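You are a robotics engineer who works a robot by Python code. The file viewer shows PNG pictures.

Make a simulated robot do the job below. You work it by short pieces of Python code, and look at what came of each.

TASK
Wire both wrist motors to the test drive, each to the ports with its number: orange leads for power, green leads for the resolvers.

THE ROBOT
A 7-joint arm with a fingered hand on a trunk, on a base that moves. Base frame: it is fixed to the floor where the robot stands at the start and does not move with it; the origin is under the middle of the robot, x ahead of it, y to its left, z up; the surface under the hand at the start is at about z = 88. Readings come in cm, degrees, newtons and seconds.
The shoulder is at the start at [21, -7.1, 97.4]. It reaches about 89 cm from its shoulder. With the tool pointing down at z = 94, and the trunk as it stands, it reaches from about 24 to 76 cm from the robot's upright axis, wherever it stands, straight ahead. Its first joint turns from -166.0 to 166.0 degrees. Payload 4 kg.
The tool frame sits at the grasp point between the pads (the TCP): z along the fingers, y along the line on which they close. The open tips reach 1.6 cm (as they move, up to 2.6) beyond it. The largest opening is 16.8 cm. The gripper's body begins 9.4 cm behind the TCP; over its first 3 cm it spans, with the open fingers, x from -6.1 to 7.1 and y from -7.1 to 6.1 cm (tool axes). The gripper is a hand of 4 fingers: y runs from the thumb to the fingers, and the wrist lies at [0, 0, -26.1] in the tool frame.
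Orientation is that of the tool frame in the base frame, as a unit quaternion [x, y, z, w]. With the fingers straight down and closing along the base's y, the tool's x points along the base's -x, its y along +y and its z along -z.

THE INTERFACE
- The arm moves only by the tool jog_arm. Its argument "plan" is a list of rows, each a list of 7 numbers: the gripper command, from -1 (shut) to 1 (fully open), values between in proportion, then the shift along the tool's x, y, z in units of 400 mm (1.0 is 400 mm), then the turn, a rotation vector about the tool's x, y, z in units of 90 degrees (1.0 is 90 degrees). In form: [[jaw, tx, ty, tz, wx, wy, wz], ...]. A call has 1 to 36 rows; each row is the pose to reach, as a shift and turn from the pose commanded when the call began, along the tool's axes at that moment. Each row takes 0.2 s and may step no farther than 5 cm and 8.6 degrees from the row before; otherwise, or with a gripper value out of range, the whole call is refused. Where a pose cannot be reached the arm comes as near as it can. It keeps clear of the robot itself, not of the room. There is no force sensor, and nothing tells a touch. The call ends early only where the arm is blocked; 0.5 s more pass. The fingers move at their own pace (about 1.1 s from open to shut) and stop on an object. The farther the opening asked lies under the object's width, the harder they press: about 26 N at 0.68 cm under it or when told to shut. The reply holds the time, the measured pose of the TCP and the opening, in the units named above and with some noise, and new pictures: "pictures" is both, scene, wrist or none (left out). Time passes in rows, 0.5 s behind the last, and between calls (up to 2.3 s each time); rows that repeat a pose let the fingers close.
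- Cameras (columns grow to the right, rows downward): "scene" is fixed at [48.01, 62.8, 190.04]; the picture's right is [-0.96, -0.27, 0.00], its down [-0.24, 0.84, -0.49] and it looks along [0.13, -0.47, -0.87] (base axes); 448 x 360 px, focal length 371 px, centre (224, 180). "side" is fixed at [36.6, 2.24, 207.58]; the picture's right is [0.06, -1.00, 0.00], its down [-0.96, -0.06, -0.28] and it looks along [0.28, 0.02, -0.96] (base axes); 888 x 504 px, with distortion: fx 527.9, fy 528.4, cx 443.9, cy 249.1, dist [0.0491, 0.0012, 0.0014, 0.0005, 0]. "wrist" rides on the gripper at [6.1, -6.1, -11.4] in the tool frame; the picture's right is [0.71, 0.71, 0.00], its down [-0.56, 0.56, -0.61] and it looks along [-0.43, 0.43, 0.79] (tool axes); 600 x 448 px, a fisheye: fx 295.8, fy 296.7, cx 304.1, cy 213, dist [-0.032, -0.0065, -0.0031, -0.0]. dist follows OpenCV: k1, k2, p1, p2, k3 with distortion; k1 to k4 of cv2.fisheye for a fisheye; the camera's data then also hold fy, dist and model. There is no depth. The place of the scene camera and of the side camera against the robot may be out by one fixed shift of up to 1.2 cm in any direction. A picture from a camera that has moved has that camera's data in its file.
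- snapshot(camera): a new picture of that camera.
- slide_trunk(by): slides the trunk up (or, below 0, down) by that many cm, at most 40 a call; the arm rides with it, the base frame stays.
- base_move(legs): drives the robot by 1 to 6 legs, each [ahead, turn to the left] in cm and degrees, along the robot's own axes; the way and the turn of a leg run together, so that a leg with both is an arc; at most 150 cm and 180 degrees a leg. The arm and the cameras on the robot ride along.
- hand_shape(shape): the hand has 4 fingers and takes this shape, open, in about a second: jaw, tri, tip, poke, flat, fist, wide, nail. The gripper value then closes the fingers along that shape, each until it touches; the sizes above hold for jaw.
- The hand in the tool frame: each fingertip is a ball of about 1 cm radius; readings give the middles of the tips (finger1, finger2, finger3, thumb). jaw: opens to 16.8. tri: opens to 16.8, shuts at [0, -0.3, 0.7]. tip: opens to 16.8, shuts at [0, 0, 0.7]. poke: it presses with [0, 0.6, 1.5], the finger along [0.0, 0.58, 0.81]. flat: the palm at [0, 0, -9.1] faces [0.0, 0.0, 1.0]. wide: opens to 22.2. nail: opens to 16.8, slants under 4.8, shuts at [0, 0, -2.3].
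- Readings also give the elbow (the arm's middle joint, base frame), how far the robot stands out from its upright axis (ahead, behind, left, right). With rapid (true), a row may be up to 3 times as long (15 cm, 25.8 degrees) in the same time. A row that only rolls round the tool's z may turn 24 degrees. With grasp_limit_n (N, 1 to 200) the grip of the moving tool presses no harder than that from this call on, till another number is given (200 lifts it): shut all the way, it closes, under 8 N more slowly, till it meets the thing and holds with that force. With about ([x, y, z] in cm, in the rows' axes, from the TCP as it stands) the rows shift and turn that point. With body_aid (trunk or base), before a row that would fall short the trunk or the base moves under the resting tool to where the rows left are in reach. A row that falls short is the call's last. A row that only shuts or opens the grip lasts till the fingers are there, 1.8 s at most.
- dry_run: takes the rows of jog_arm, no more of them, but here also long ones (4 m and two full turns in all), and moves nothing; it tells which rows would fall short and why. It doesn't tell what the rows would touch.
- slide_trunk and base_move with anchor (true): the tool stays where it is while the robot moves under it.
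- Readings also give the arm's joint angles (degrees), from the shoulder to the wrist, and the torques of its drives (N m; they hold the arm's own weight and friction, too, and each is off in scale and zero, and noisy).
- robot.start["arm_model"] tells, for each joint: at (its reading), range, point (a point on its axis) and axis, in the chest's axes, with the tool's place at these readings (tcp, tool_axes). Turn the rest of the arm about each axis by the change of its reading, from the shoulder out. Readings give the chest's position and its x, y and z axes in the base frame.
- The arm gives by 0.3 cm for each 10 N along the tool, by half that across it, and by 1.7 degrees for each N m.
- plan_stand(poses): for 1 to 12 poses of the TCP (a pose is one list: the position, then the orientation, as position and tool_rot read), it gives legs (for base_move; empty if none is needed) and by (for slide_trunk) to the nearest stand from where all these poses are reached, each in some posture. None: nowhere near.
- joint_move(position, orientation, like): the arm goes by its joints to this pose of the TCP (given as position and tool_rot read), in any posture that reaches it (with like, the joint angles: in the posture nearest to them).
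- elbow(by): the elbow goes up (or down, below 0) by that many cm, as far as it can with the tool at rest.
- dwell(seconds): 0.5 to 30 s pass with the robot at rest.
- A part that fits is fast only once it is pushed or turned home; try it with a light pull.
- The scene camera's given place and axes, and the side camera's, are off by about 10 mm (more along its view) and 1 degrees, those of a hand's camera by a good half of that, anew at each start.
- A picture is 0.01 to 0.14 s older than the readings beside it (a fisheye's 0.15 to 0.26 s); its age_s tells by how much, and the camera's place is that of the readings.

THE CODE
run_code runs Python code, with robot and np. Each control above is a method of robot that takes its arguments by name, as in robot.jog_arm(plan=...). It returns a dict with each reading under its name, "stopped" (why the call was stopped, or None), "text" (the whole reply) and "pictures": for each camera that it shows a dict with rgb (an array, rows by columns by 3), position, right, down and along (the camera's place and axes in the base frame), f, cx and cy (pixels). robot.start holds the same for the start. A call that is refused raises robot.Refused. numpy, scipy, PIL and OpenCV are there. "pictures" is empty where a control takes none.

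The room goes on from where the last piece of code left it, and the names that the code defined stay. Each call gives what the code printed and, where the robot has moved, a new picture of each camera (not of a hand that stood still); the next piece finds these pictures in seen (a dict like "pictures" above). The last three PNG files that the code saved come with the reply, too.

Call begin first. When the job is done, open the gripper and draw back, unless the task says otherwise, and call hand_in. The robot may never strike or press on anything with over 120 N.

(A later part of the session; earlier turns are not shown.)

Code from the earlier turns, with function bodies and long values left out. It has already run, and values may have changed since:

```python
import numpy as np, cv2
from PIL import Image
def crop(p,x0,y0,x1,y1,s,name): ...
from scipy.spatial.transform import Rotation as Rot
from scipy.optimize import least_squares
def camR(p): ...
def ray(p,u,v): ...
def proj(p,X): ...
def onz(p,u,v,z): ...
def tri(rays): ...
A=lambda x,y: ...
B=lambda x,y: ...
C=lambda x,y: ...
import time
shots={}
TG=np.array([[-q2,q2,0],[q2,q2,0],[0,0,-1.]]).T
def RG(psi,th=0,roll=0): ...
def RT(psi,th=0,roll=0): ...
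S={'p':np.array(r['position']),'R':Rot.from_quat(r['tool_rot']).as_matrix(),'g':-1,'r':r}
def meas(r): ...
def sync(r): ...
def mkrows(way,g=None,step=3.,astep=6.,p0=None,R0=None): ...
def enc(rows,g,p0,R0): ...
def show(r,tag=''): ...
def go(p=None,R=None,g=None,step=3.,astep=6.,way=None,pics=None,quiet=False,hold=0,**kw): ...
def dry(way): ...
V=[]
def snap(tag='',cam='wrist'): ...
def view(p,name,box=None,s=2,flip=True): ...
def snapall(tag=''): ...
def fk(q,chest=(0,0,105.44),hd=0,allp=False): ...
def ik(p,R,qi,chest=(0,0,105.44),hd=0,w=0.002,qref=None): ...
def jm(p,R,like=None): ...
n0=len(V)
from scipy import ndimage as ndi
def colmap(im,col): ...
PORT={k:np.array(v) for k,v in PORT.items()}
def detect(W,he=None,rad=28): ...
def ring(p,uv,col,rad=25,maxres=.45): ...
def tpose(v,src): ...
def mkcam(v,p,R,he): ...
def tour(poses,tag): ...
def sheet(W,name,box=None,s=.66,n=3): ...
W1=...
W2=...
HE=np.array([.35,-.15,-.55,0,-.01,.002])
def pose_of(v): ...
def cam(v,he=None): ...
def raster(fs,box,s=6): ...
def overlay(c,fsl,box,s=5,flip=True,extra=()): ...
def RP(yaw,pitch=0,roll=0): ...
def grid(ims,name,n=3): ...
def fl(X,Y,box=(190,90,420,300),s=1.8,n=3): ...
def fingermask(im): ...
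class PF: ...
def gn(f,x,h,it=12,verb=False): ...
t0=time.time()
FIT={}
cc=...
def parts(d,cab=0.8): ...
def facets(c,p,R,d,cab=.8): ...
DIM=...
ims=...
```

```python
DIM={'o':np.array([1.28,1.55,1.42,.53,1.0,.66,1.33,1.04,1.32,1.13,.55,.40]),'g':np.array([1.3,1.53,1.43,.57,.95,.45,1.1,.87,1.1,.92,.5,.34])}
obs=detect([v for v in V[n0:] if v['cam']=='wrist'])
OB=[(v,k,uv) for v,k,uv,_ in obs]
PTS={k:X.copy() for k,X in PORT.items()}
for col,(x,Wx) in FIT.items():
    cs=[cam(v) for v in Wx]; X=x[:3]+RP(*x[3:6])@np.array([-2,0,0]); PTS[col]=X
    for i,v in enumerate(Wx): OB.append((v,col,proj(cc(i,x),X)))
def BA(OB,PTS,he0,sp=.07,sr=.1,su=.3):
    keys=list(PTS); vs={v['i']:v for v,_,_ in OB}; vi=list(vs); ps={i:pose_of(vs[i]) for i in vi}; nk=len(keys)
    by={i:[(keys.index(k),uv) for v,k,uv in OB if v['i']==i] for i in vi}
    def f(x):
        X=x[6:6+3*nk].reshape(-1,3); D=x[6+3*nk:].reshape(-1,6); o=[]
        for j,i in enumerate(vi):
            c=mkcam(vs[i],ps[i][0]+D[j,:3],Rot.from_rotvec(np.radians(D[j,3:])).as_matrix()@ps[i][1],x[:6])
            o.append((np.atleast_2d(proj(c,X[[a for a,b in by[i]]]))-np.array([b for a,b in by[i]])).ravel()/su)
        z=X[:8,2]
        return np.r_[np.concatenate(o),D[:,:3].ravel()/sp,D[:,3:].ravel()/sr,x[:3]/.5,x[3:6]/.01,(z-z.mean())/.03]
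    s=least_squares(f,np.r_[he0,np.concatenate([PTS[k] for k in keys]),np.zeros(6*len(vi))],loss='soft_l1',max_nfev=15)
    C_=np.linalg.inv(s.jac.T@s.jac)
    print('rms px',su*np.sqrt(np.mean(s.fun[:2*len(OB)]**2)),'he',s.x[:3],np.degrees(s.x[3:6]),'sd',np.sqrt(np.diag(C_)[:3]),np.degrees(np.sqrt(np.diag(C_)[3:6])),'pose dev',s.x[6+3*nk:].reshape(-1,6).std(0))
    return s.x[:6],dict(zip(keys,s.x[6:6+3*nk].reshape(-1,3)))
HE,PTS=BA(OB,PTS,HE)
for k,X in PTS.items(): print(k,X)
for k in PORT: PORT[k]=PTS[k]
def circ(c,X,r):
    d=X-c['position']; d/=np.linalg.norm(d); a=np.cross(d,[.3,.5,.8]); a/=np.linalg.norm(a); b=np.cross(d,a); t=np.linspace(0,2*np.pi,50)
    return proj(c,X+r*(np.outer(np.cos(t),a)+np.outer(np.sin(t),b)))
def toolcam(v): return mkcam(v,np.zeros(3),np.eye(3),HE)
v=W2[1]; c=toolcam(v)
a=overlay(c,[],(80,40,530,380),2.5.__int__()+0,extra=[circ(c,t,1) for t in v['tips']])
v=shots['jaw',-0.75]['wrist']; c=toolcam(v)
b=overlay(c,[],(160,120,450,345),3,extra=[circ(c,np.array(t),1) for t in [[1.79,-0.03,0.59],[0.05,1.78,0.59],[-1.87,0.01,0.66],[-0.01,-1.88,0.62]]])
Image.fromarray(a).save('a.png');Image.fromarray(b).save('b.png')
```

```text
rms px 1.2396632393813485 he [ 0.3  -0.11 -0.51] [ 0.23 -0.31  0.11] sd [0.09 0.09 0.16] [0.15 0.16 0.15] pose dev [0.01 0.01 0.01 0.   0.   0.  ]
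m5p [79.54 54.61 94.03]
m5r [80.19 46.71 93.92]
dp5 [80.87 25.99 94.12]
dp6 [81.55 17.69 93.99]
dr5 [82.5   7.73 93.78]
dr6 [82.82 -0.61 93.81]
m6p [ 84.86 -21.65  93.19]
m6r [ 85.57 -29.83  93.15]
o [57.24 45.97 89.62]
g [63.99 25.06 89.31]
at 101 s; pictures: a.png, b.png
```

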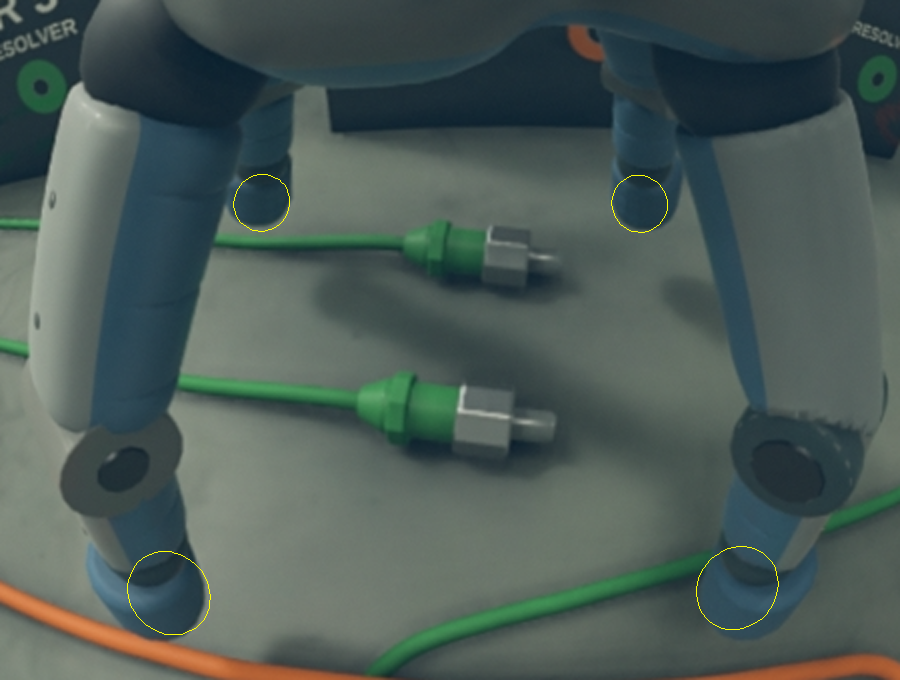

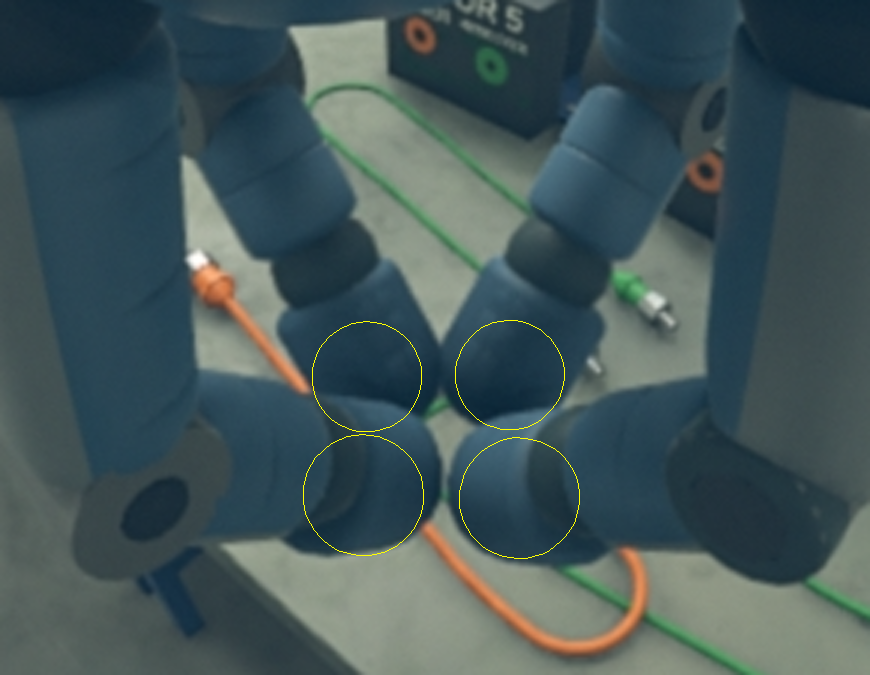

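```python
def BA(OB,PTS,he0,sp=.07,sr=.1,su=.3):
    keys=list(PTS); vs={v['i']:v for v,_,_ in OB}; vi=list(vs); ps={i:pose_of(vs[i]) for i in vi}; nk=len(keys)
    by={i:[(keys.index(k),uv) for v,k,uv in OB if v['i']==i] for i in vi}
    def f(x):
        X=x[6:6+3*nk].reshape(-1,3); D=x[6+3*nk:].reshape(-1,6); o=[]
        for j,i in enumerate(vi):
            c=mkcam(vs[i],ps[i][0]+D[j,:3],Rot.from_rotvec(np.radians(D[j,3:])).as_matrix()@ps[i][1],x[:6])
            o.append((np.atleast_2d(proj(c,X[[a for a,b in by[i]]]))-np.array([b for a,b in by[i]])).ravel()/su)
        z=X[:8,2]
        return np.r_[np.concatenate(o),D[:,:3].ravel()/sp,D[:,3:].ravel()/sr,x[:3]/.5,x[3:6]/.01,(z-z.mean())/.03]
    s=least_squares(f,np.r_[he0,np.concatenate([PTS[k] for k in keys]),np.zeros(6*len(vi))+1e-4],method='lm',x_scale='jac')
    C_=np.linalg.inv(s.jac.T@s.jac)
    print('rms px',su*np.sqrt(np.mean(s.fun[:2*len(OB)]**2)),np.abs(s.fun[:2*len(OB)]).max()*su,'he',s.x[:3],np.degrees(s.x[3:6]),'sd',np.sqrt(np.diag(C_)[:3]),np.degrees(np.sqrt(np.diag(C_)[3:6])),'pose dev',s.x[6+3*nk:].reshape(-1,6).std(0))
    return s.x[:6],dict(zip(keys,s.x[6:6+3*nk].reshape(-1,3)))
HE,PTS=BA(OB,PTS,HE)
for k,X in PTS.items(): print(k,X)
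for k in PORT: PORT[k]=PTS[k]
Xs=np.array(list(PORT.values())); print(np.degrees(np.arctan(-np.polyfit(Xs[:,1],Xs[:,0],1)[0])),np.degrees(np.arctan(-np.polyfit(Xs[2:6,1],Xs[2:6,0],1)[0])))
v=shots['jaw',-0.75]['wrist']; c=toolcam(v)
b=overlay(c,[],(160,120,450,345),3,extra=[circ(c,np.array(t),1) for t in [[1.79,-0.03,0.59],[0.05,1.78,0.59],[-1.87,0.01,0.66],[-0.01,-1.88,0.62]]])
Image.fromarray(b).save('b.png')
```

```text
rms px 0.062171472797000804 0.2422656820975817 he [ 0.5  -0.15 -0.59] [ 0.17 -0.71  0.17] sd [0.04 0.04 0.1 ] [0.09 0.08 0.09] pose dev [0.03 0.02 0.02 0.03 0.01 0.02]
m5p [79.28 54.55 94.18]
m5r [79.78 46.59 94.18]
dp5 [81.01 26.15 94.19]
dp6 [81.54 17.66 94.18]
dr5 [82.12  7.69 94.18]
dr6 [82.63 -0.8  94.18]
m6p [ 83.79 -21.23  94.18]
m6r [ 84.25 -29.22  94.18]
o [57.23 45.9  89.39]
g [64.04 25.19 89.16]
3.3889094232052615 3.4267519933385855
at 101 s; pictures: b.png
```

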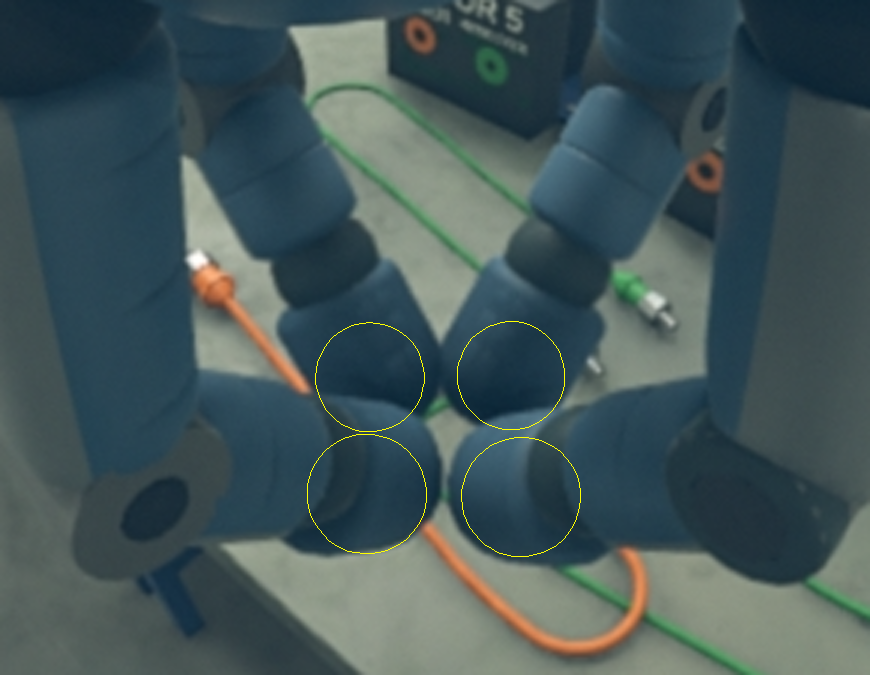

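```python
ZT=88.17; PSI=3.4
def gj(gap): return gap/8.4-1
def tipsG(r): return np.array(r['fingertips'])@TG
def tipsW(r):
    p,R=meas(r); return p+np.array(r['fingertips'])@R.T
go([71,8,98],RT(0,12),g=gj(2.6))
go([71,8,91.2],RT(0,12))
for z in np.arange(90.8,89.55,-.15):
    r=go([71,8,z],quiet=True); print(round(z,2),r['position'],tipsW(r)[:,2]-ZT,tipsG(r)[:,2],r['joint torques'][2:6])
    if tipsG(r)[[0,3],2].mean()>-0.45: break
go([71,8,94])
```

```text
t 103.5 p [71.16  7.8  98.02] psi,roll,th [-0.54  0.12 11.83] err [ 0.16 -0.2   0.02] gap 2.68 q [33.3, -60.3, 20.5, 96.9, 8.7, 51.7, -25.0] chest 110.13 
 t 104.8 p [70.95  7.95 91.22] psi,roll,th [-0.54  0.12 11.83] err [-0.05 -0.05  0.02] gap 2.6 q [34.0, -60.8, 27.2, 101.6, 7.0, 40.4, -22.8] chest 110.13 
90.8 [71.05, 7.77, 90.86] [1.76 2.42 2.3  1.66] [-0.61 -0.62 -0.73 -0.71] [-13.83, -5.66, 0.14, -0.39]
90.65 [70.97, 7.87, 90.71] [1.61 2.26 2.14 1.52] [-0.61 -0.62 -0.73 -0.71] [-13.86, -5.77, 0.15, -0.41]
90.5 [71.06, 7.79, 90.57] [1.47 2.12 2.   1.38] [-0.61 -0.62 -0.73 -0.71] [-13.93, -5.71, 0.15, -0.4]
90.35 [71.04, 7.86, 90.37] [1.28 1.92 1.8  1.18] [-0.63 -0.62 -0.73 -0.71] [-13.78, -5.64, 0.14, -0.39]
90.2 [71.02, 7.88, 90.31] [1.04 1.86 1.74 1.12] [-0.79 -0.62 -0.73 -0.71] [-14.35, -5.67, 0.16, -0.38]
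90.05 [70.99, 7.83, 90.2] [0.93 1.75 1.63 0.98] [-0.79 -0.62 -0.73 -0.75] [-13.89, -5.37, 0.16, -0.35]
89.9 [70.98, 7.82, 90.17] [1.02 1.72 1.6  0.95] [-0.69 -0.62 -0.73 -0.75] [-12.03, -5.05, 0.05, -0.39]
89.75 [70.97, 7.81, 90.15] [1.   1.7  1.58 1.15] [-0.69 -0.62 -0.73 -0.52] [-11.0, -4.16, -0.09, -0.41]
89.6 [70.99, 7.79, 90.01] [0.86 1.57 1.45 1.  ] [-0.69 -0.62 -0.73 -0.52] [-8.85, -3.18, -0.14, -0.29]
 t 110.2 p [71.13  7.88 93.97] psi,roll,th [-0.28  0.1  11.83] err [ 0.13 -0.12 -0.03] gap 2.5 q [35.1, -62.3, 24.8, 98.9, 7.7, 45.4, -23.4] chest 110.13
at 110 s; pictures: scene, wrist, side
```

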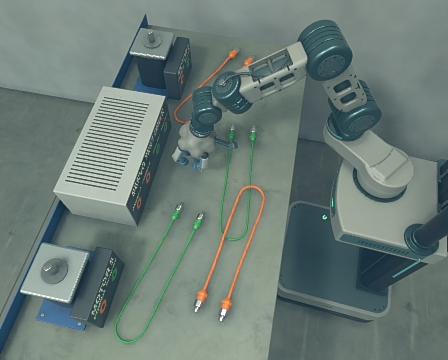

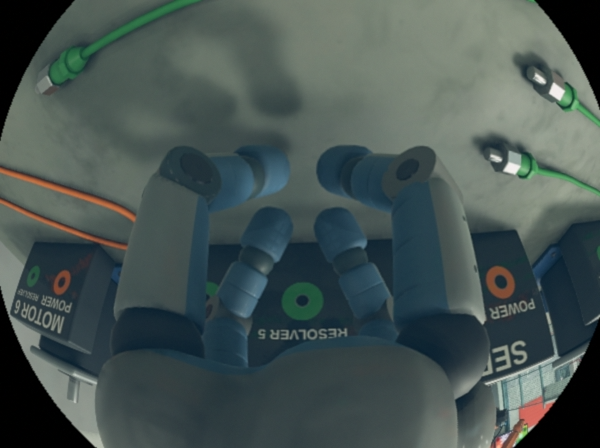

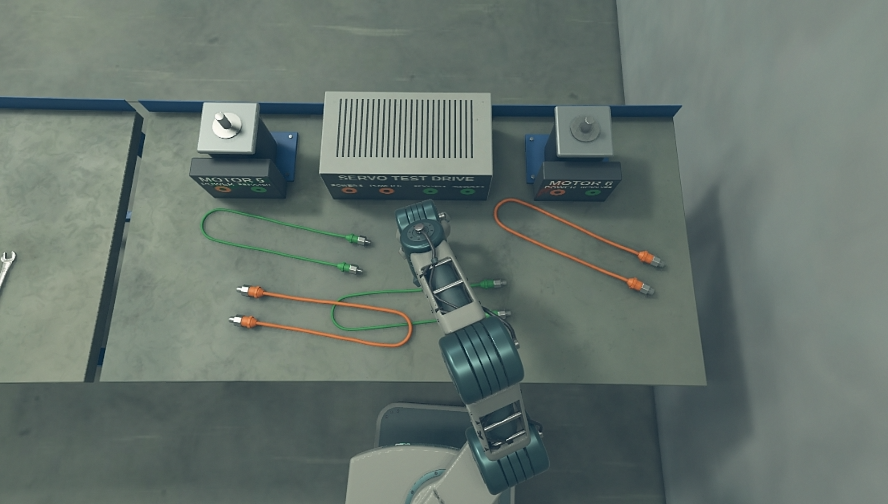

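```python
v=snapall('knuckle')[0]
im=view(v,None,(130,120,470,380),3,flip=False).astype(float); im=255*(im/255)**.6
Image.fromarray(im.astype(np.uint8)).save('a.png'); print(tipsG(S['r']))
```

```text
[[-1.56  1.58 -0.74]
 [ 1.58  1.48 -0.62]
 [ 1.57 -1.6  -0.73]
 [-1.56 -1.56 -0.69]]
at 111 s; pictures: scene, wrist, side, a.png
```

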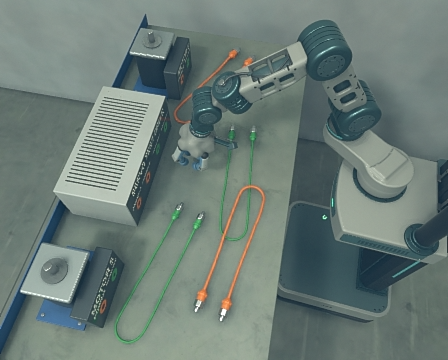

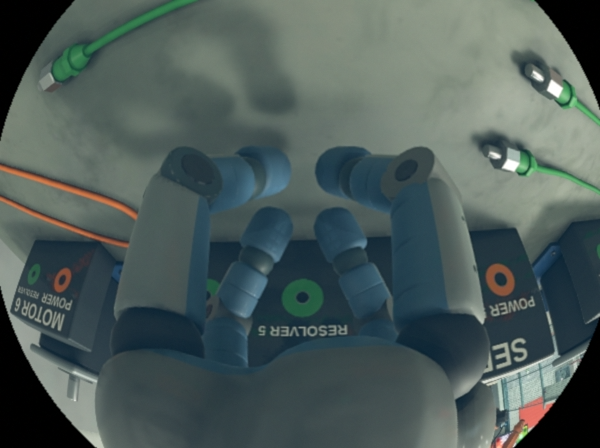

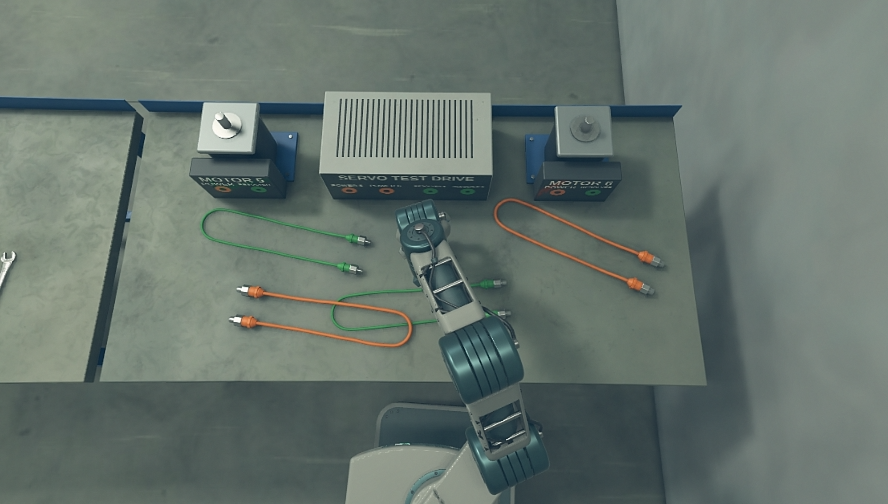

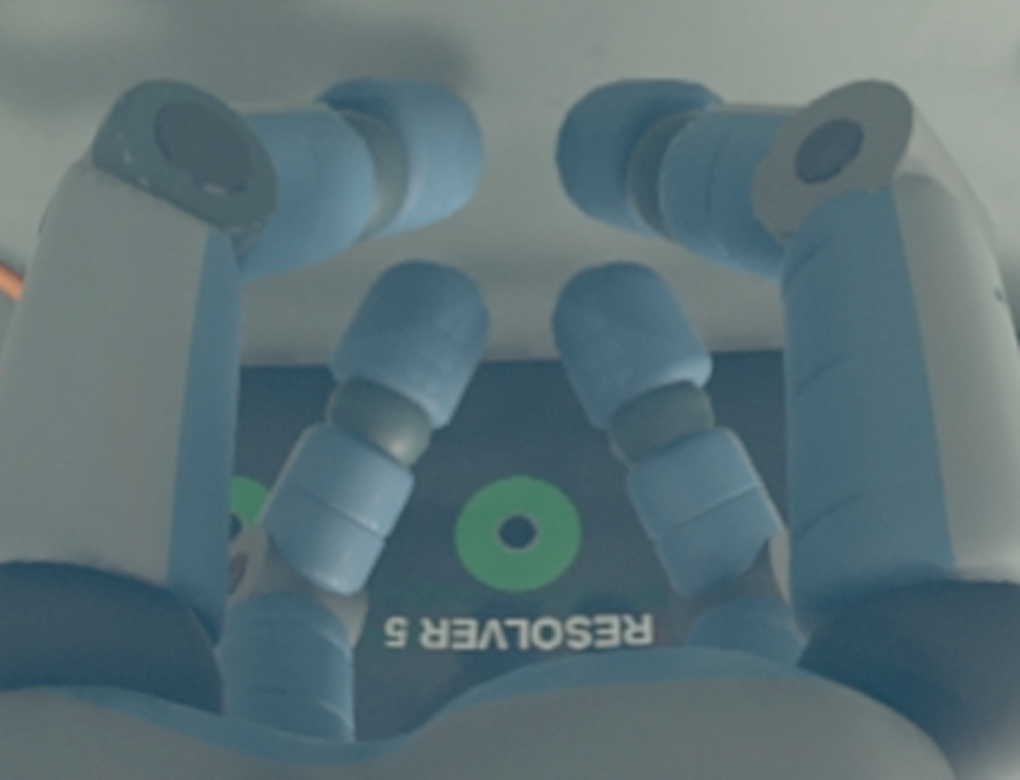

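```python
c=toolcam(v)
f=lambda x: np.r_[proj(c,[x[0],-x[1],x[2]])-[405.7,169.7],proj(c,[x[1],-x[0],x[2]])-[197.4,168.7],proj(c,[-x[0],-x[1],x[2]])-[207,310.3]]
s=least_squares(f,[5,1,-4]); print(s.x,s.fun)
b=ring(v,proj(cam(v),PORT['dr5']),'g',30); print(b,proj(cam(v),PORT['dr5']),b[2]*np.linalg.norm(cam(v)['position']-PORT['dr5'])/296)
def look(tag=''):
    S['r']=robot.dwell(seconds=.8); return snap(tag)
def camc(v): return mkcam(v,*v['cmd'],HE)
def fit_table(v,col,x0,c=None,name=None,occ=True):
    c=cam(v) if c is None else c; z=ZT+(1.22 if col=='o' else 1.0); x=np.array(x0,float)  # x,y,yaw,pitch,roll
    oc=ndi.binary_dilation(fingermask(v['rgb']),iterations=2) if occ else None
    for rep in range(3):
        pf=PF(v,c,np.r_[x[:2],z],RP(*x[2:]),DIM[col],band=5 if rep==0 else 4)
        y,e=gn(lambda y:pf.res(c,np.r_[y[:2],z],RP(y[2],0,y[3]),DIM[col]),x[[0,1,2,4]],np.array([.04,.04,.7,3])*(2 if rep==0 else 1)); x[[0,1,2,4]]=y
    p=np.r_[x[:2],z]; u=np.round(proj(c,p+RP(*x[2:])@[-2,0,0])).astype(int); u=np.clip(u,[70,70],[530,378])
    im=overlay(c,[facets(c,p,RP(*x[2:]),DIM[col])],(u[0]-70,u[1]-70,u[0]+70,u[1]+70),4)
    if name: Image.fromarray(im).save(name)
    print('plug',p,'yaw,pitch,roll',x[2:],'rms',round(e,3))
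    return p,x[2],im
def grasp_pose(p,yaw,col,th=12,back=0):
    a=2.0 if col=='o' else 1.8; d=DIM[col]
    f=RP(yaw)[:,0]; t=np.radians(th)
    w=p-f*(d[1]+d[2]/2+back)
    X=w-f*(a*np.cos(t)+.68*np.sin(t)); X[2]=ZT+1.0+.68*np.cos(t)+a*np.sin(t)-.05
    return X,RT(yaw,th)
pg=PTS['g']+RP(-99.2)@[2,0,0]; X,R=grasp_pose(pg,-99.2,'g'); print(X)
go([68,15,100],RT(-20,12),g=gj(9)); go(X+[0,0,8],R); go(X+[0,0,3],R)
v=look('pre'); pg,yg,im=fit_table(v,'g',[pg[0],pg[1],-99.2,0,0],camc(v),'a.png')
```

```text
[ 5.66  1.07 -4.3 ] [-1.48 -0.57 -1.4   0.35  0.33  0.26]
(np.float64(0.7028787601803467), array([302.17, 297.6 ]), array([37.52, 41.28]), np.float64(0.12642030721520292)) [301.54 297.92] [3.1  3.41]
[64.39 27.31 90.16]
 t 112.0 p [ 68.06  14.78 100.07] psi,roll,th [-20.21  -0.02  11.86] err [ 0.06 -0.22  0.07] gap 8.95 q [23.6, -63.7, 19.5, 94.3, 20.4, 58.7, -2.7] chest 110.13 
 t 115.5 p [64.49 27.07 98.16] psi,roll,th [-99.55  -0.01  11.75] err [ 0.1  -0.24  0.  ] gap 8.99 q [2.1, -53.4, 40.1, 66.5, 41.9, 81.6, 64.7] chest 110.17 
 t 116.3 p [64.38 27.26 93.29] psi,roll,th [-99.41  -0.02  12.01] err [-0.01 -0.05  0.13] gap 8.99 q [14.0, -66.7, 49.3, 59.6, 34.6, 80.1, 73.5] chest 109.89 
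plug [63.79 23.45 89.17] yaw,pitch,roll [-99.33   0.    -0.39] rms 0.303
at 117 s; pictures: scene, wrist, side, a.png
```

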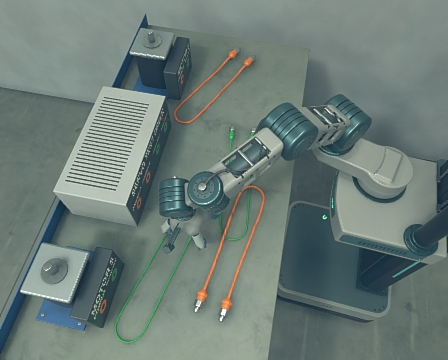

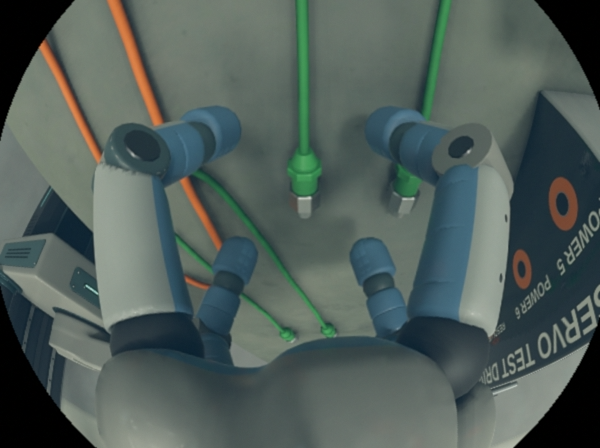

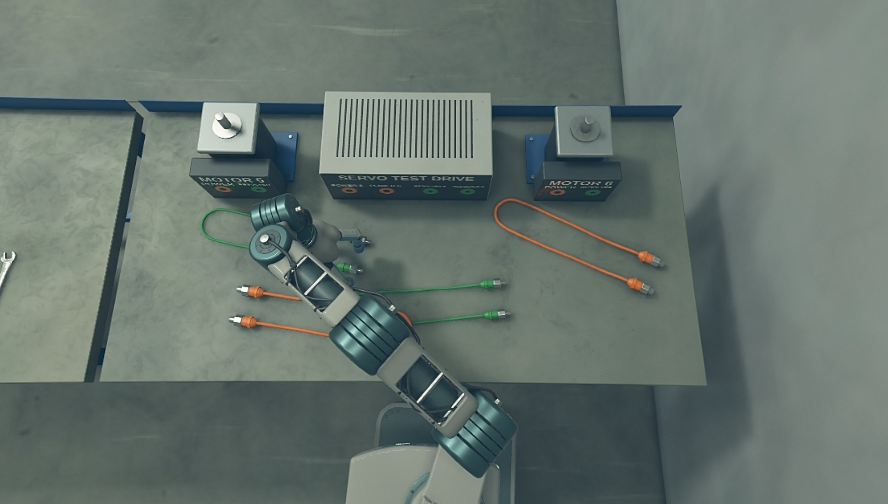

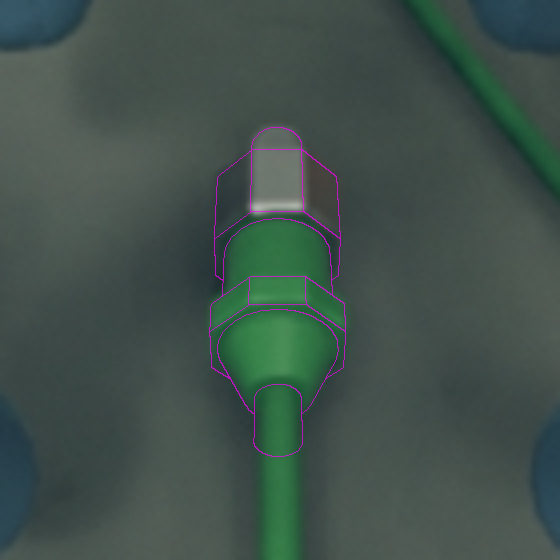

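```python
X,R=grasp_pose(pg,yg,'g')
go(X+[0,0,1.5],R,g=gj(5.6),hold=2)
go(X+[0,0,.2],R,step=.7)
go(X+[0,0,.08],R,g=gj(4.2),hold=2); print(tipsG(S['r']),S['r']['joint torques'])
v1=look('g0')
r=go(X,R,g=-1,hold=4); print(tipsG(r),r['joint torques'])
v2=look('g1')
r=go(X+[0,0,3],R,step=.6); print(tipsG(r),r['joint torques'])
v3=look('g2')
grid([view(v,None,(220,120,390,300),3) for v in (v1,v2,v3)],'a.png')
```

```text
t 118.2 p [64.56 27.47 91.72] psi,roll,th [-99.41  -0.02  12.01] err [ 0.1  -0.07  0.06] gap 5.44 q [16.2, -68.8, 52.1, 57.5, 31.8, 79.4, 76.3] chest 109.89 
 t 119.0 p [64.57 27.45 90.36] psi,roll,th [-99.41  -0.02  12.01] err [ 0.11 -0.09  0.  ] gap 5.65 q [17.9, -70.5, 54.1, 56.5, 29.8, 78.7, 78.3] chest 109.89 
 t 120.1 p [64.62 27.38 90.28] psi,roll,th [-99.41  -0.02  12.01] err [ 0.16 -0.16  0.04] gap 4.15 q [18.2, -70.7, 54.4, 56.2, 29.4, 78.6, 78.6] chest 109.89 
[[-1.55  1.46 -0.26]
 [ 1.65  1.66 -0.28]
 [ 1.51 -1.6  -0.33]
 [-1.83 -1.85 -0.34]] [-0.06, 0.4, -18.19, -6.16, 0.31, 0.11, -0.08]
 t 123.3 p [64.45 27.56 90.38] psi,roll,th [-99.41  -0.07  12.17] err [-0.01  0.02  0.22] gap 1.12 q [17.3, -70.0, 54.2, 56.6, 30.2, 78.6, 78.0] chest 109.89 
[[-0.91  0.91 -0.85]
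 [ 1.34  1.27 -0.42]
 [ 1.36 -1.23 -0.52]
 [-0.97 -0.91 -0.82]] [0.78, 0.19, -15.56, -4.66, 0.11, 0.09, -0.03]
 t 125.6 p [64.45 27.48 93.22] psi,roll,th [-99.41  -0.07  11.91] err [-0.01 -0.06  0.06] gap 1.07 q [13.5, -66.0, 49.5, 59.3, 34.1, 80.1, 73.7] chest 109.88 
[[-0.91  0.91 -0.85]
 [ 1.11  1.11 -0.48]
 [ 1.17 -1.18 -0.5 ]
 [-0.94 -0.87 -0.72]] [-0.2, 0.53, -17.57, -6.32, 0.38, 0.15, -0.14]
at 126 s; pictures: scene, wrist, side, a.png
```

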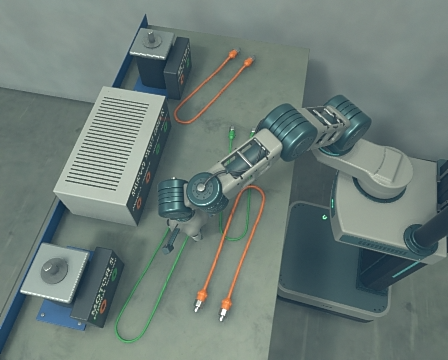

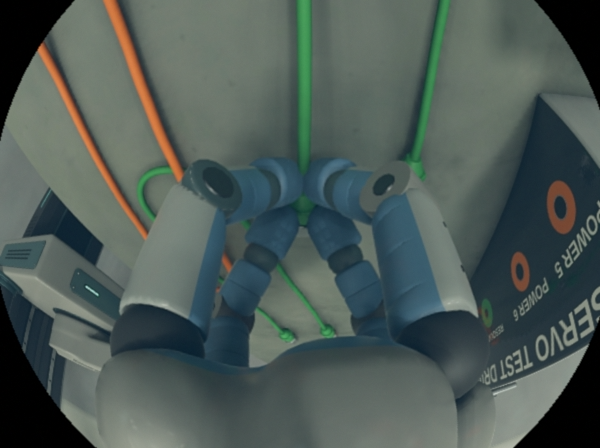

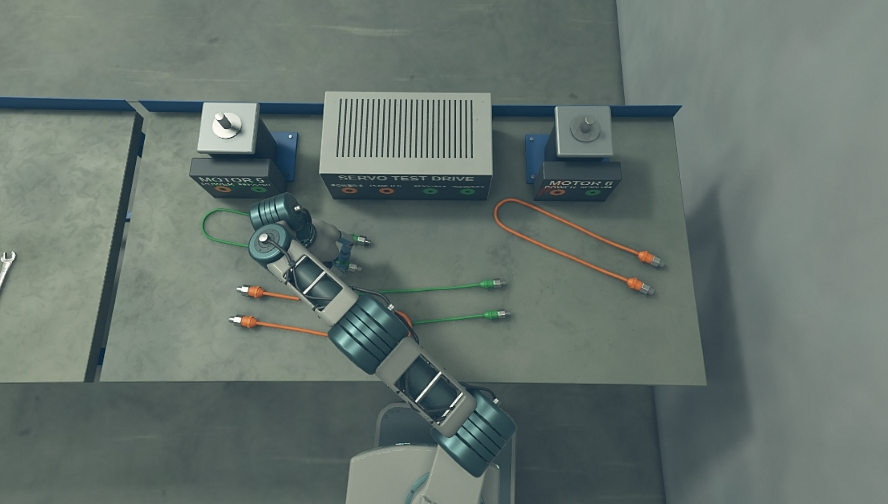

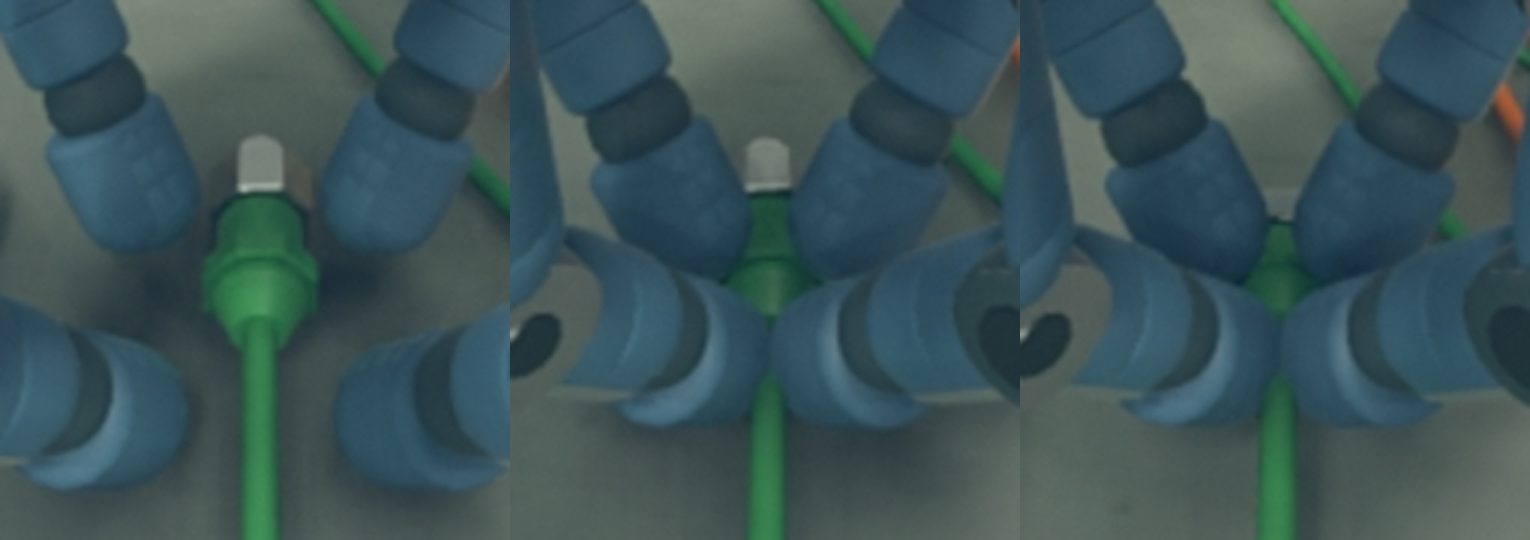

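```python
go(X+[0,0,.9],R,step=.6,quiet=True); v1=look()
go(X+[0,0,.4],R,step=.3,quiet=True)
go(g=gj(5.6),hold=4,quiet=True); go(X+[0,0,2.5],R,g=gj(7),quiet=True)
v=look('pre'); pg,yg,im=fit_table(v,'g',[pg[0],pg[1],yg,0,0],camc(v))
X,R=grasp_pose(pg,yg,'g')
go(X+[0,0,1.5],R,g=gj(5.2),hold=2,quiet=True)
go(X+[0,0,.15],R,step=.7,quiet=True)
vs=[]
for gap,dz in((4.4,.08),(3.8,.02),(3.3,-.03),(2.8,-.06),(2.3,-.08)):
    r=go(X+[0,0,dz],R,g=gj(gap),hold=3,quiet=True); a=tipsG(r); vs.append(look()); r=S['r']
    print(gap,r['finger_gap'],a.ravel(),'\n        ',tipsG(r).ravel(),r['position'],r['joint torques'][2:4])
grid([view(v,None,(235,130,375,290),3) for v in [v1]+vs],'a.png')
```

```text
plug [63.79 23.53 89.17] yaw,pitch,roll [-99.32   0.    -1.17] rms 0.342
4.4 4.36 [-2.23  2.23 -0.68  2.26  2.3  -0.69  2.25 -2.28 -0.67 -2.23 -2.21 -0.64] 
         [-2.23  2.23 -0.68  2.26  2.3  -0.69  2.25 -2.28 -0.67 -2.23 -2.21 -0.64] [64.61, 27.61, 90.3] [-18.18, -6.08]
3.8 3.87 [-2.01  1.99 -0.74  1.99  1.95 -0.64  1.97 -1.99 -0.67 -2.05 -2.01 -0.58] 
         [-2.02  2.05 -0.67  1.99  1.95 -0.64  1.97 -1.99 -0.67 -2.05 -2.01 -0.58] [64.55, 27.52, 90.19] [-17.8, -6.05]
3.3 3.18 [-1.87  1.85 -0.73  1.87  1.92 -0.76  1.84 -1.82 -0.66 -1.82 -1.8  -0.68] 
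         [-1.87  1.85 -0.73  1.87  1.92 -0.76  1.76 -1.72 -0.57 -1.77 -1.73 -0.68] [64.55, 27.52, 90.18] [-17.93, -5.95]
2.8 2.82 [-1.63  1.74 -0.67  1.59  1.68 -0.67  1.74 -1.68 -0.73 -1.59 -1.58 -0.72] 
         [-1.58  1.62 -0.79  1.59  1.68 -0.67  1.74 -1.68 -0.73 -1.61 -1.67 -0.57] [64.55, 27.52, 90.17] [-18.11, -6.1]
2.3 2.56 [-1.16  1.15 -0.4   1.3   1.32 -0.46  1.27 -1.32 -0.46 -1.36 -1.28 -0.46] 
         [-1.16  1.15 -0.4   1.3   1.32 -0.46  1.27 -1.32 -0.46 -1.36 -1.28 -0.46] [64.55, 27.52, 90.23] [-16.66, -5.44]
at 145 s; pictures: scene, wrist, side, a.png
```

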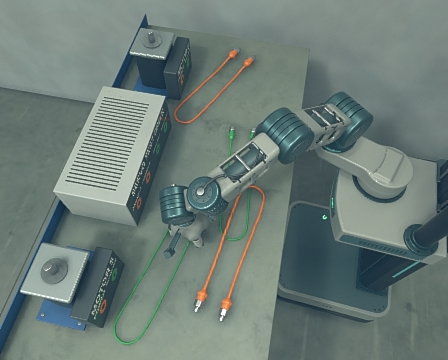

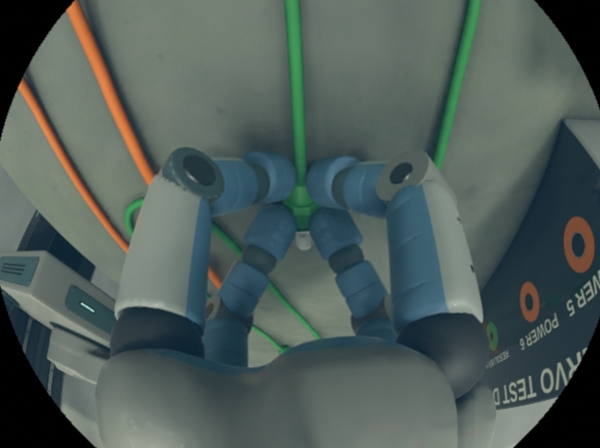

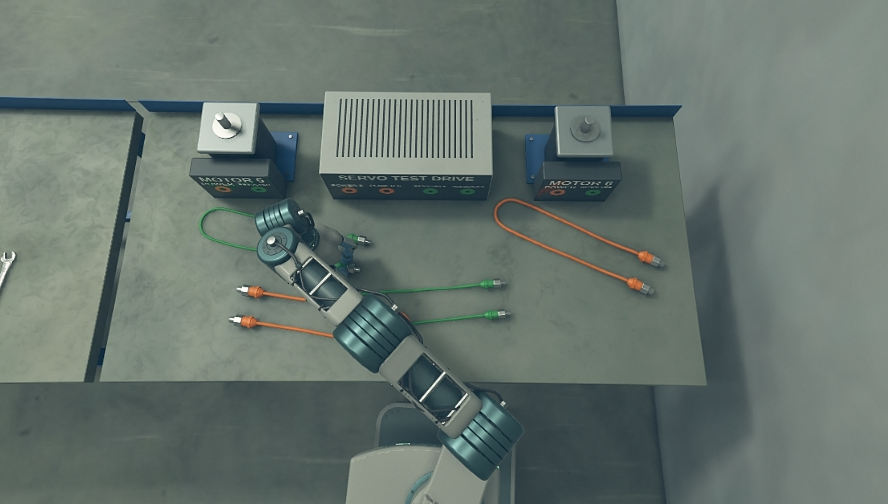

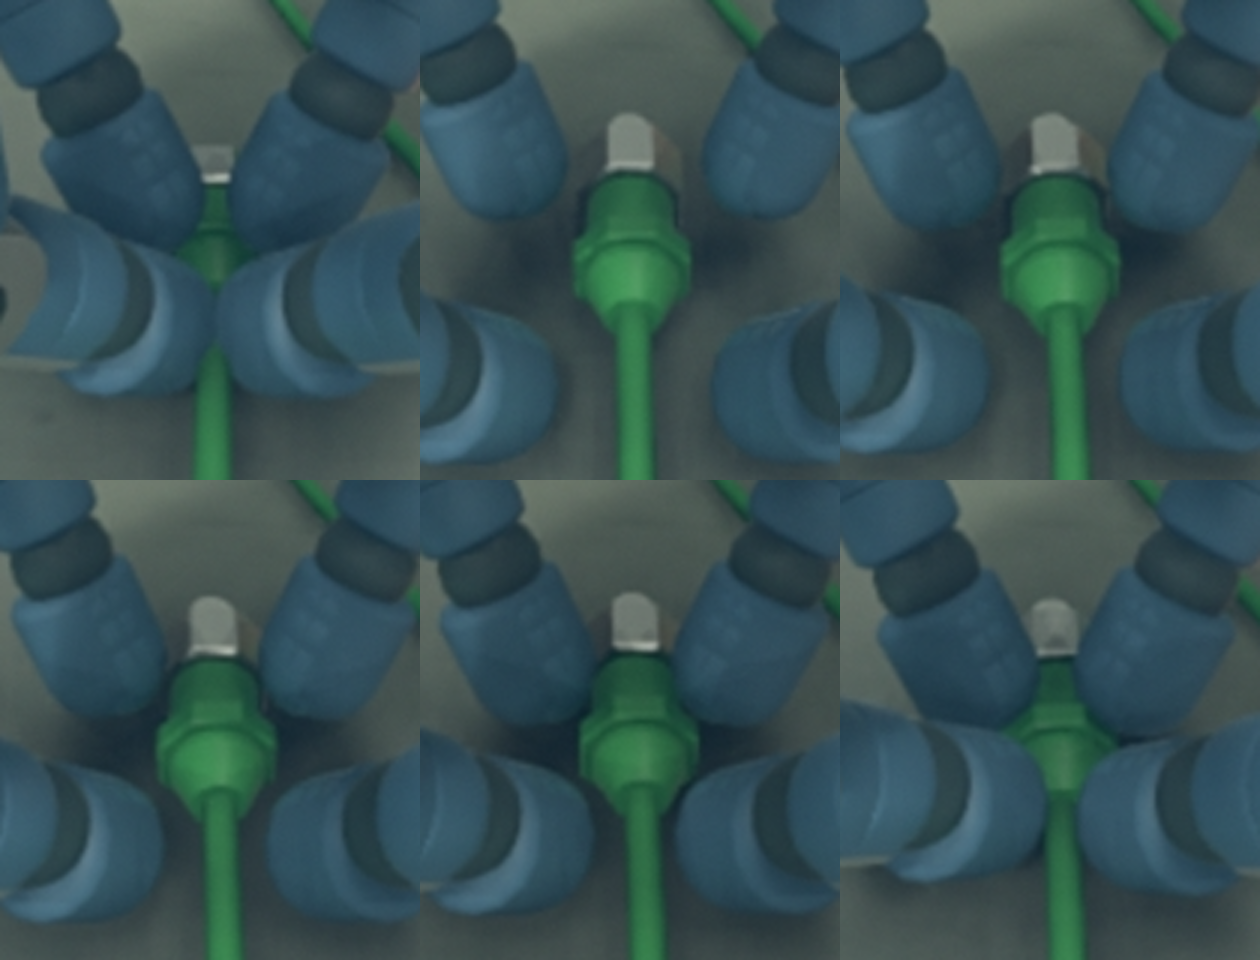

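```python
vs=[]
for dz in (.6,2,5):
    r=go(X+[0,0,dz],R,step=.5,quiet=True); vs.append(look()); r=S['r']; print(r['finger_gap'],tipsG(r).ravel(),r['joint torques'][2:4])
r=robot.dwell(seconds=3); vs.append(look())
grid([view(v,None,(235,130,375,290),2.5) for v in vs],'a.png',4)
```

```text
2.21 [-1.51  1.45 -0.71  1.42  1.49 -0.72  1.48 -1.44 -0.66 -1.49 -1.52 -0.62] [-18.22, -6.12]
2.21 [-1.51  1.45 -0.71  1.42  1.49 -0.72  1.48 -1.44 -0.66 -1.49 -1.52 -0.62] [-17.85, -6.09]
2.21 [-1.51  1.45 -0.71  1.42  1.49 -0.72  1.48 -1.44 -0.66 -1.49 -1.52 -0.62] [-17.05, -6.17]
at 155 s; pictures: scene, wrist, side, a.png
```

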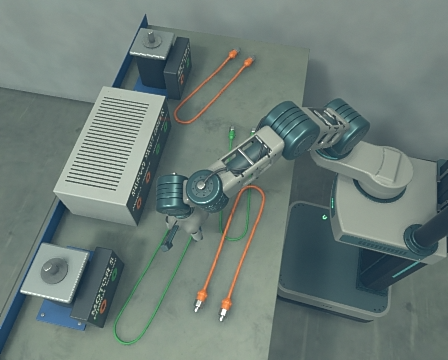

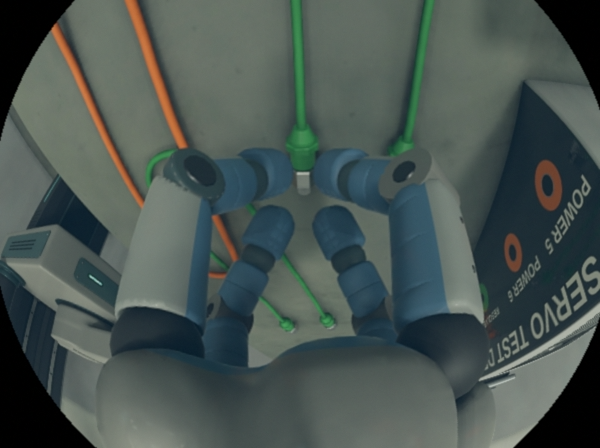

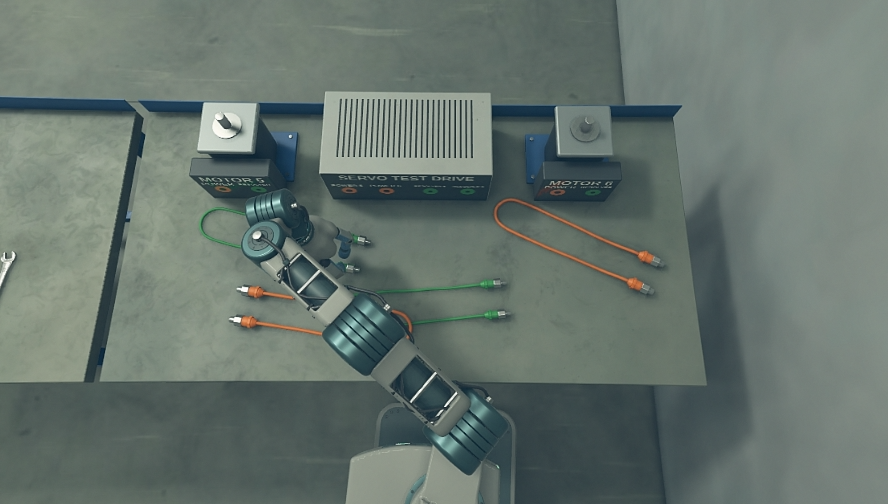

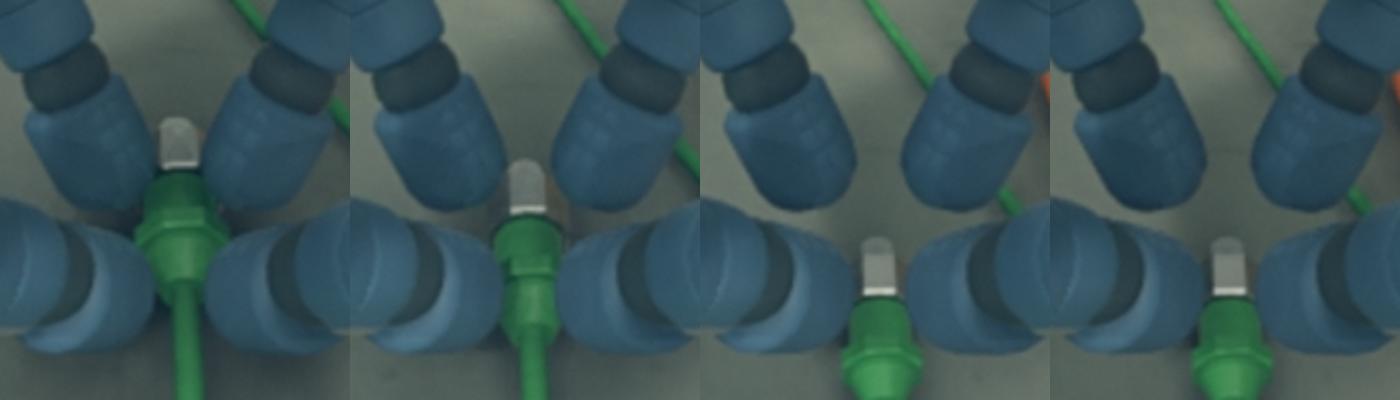

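```python
def grasp_pose(p,yaw,col,th=4,at=3.25,a=None):
    if a is None: a=2.22 if col=='o' else 2.02
    f=RP(yaw)[:,0]; t=np.radians(th)
    X=p-f*at-f*(a*np.cos(t)+.68*np.sin(t)); X[2]=ZT+1.0+.68*np.cos(t)+a*np.sin(t)-.05
    return X,RT(yaw,th)
def plugG(v,col,p,R,free=(0,1,2,3,4),name=None,box=(235,140,375,290),s=4,cab=0.0):
    # fit in the grip frame; x=[fwd,left,up,yaw,pitch,roll]
    c=mkcam(v,np.zeros(3),TG.T,HE); x=np.r_[p,R].astype(float); free=list(free)
    oc=ndi.binary_dilation(fingermask(v['rgb']),iterations=2)
    def full(y): z=x.copy(); z[free]=y; return z
    for rep in range(2):
        pf=PF(v,c,x[:3],RP(*x[3:]),DIM[col],occ=oc,band=4)
        y,e=gn(lambda y:pf.res(c,full(y)[:3],RP(*full(y)[3:]),DIM[col]),x[free],np.array([.04,.04,.04,.8,1.2,3])[free]); x=full(y)
    return x,e,overlay(c,[facets(c,x[:3],RP(*x[3:]),DIM[col])],box,s)
X,R=grasp_pose(pg,yg,'g',4)
go(X+[0,0,3],R,g=gj(7),quiet=True)
v=look('pre'); pg,yg,im=fit_table(v,'g',[pg[0],pg[1],yg,0,0],camc(v))
X,R=grasp_pose(pg,yg,'g',4)
go(X+[0,0,1.5],R,g=gj(5.4),hold=2,quiet=True)
go(X+[0,0,.08],R,step=.7,quiet=True)
vs=[]
for gap,dz in((4.5,.02),(4.0,0),(3.6,0),(3.2,0)):
    r=go(X+[0,0,dz],R,g=gj(gap),hold=3,quiet=True); vs.append(look()); r=S['r']
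    print(gap,r['finger_gap'],tipsG(r).ravel(),r['position'],r['joint torques'][2:4])
for dz in (.6,3):
    r=go(X+[0,0,dz],R,step=.5,quiet=True); vs.append(look()); r=S['r']; print(r['finger_gap'],tipsG(r).ravel(),r['joint torques'][2:4])
grid([view(v,None,(235,140,375,290),3) for v in vs],'a.png',3)
```

```text
plug [63.92 24.2  89.17] yaw,pitch,roll [-98.24   0.    -0.33] rms 0.34
4.5 4.46 [-2.23  2.23 -0.7   2.29  2.26 -0.72  2.26 -2.26 -0.64 -2.31 -2.26 -0.74] [64.76, 29.34, 90.07] [-19.61, -6.62]
4.0 3.96 [-2.15  2.01 -0.69  2.09  2.05 -0.67  1.99 -2.06 -0.75 -2.16 -2.06 -0.72] [64.75, 29.34, 90.07] [-19.68, -6.59]
3.6 3.62 [-1.87  1.94 -0.52  1.94  1.95 -0.57  1.87 -1.98 -0.62 -1.96 -2.02 -0.72] [64.75, 29.34, 90.07] [-19.54, -6.6]
3.2 3.2 [-1.86  1.79 -0.76  1.77  1.8  -0.61  1.73 -1.81 -0.73 -1.83 -1.75 -0.74] [64.75, 29.34, 90.07] [-19.49, -6.55]
3.2 [-1.86  1.79 -0.76  1.77  1.8  -0.61  1.73 -1.81 -0.73 -1.83 -1.75 -0.74] [-19.54, -6.65]
3.2 [-1.86  1.79 -0.76  1.77  1.8  -0.61  1.73 -1.81 -0.73 -1.83 -1.75 -0.74] [-19.18, -6.62]
at 170 s; pictures: scene, wrist, side, a.png
```

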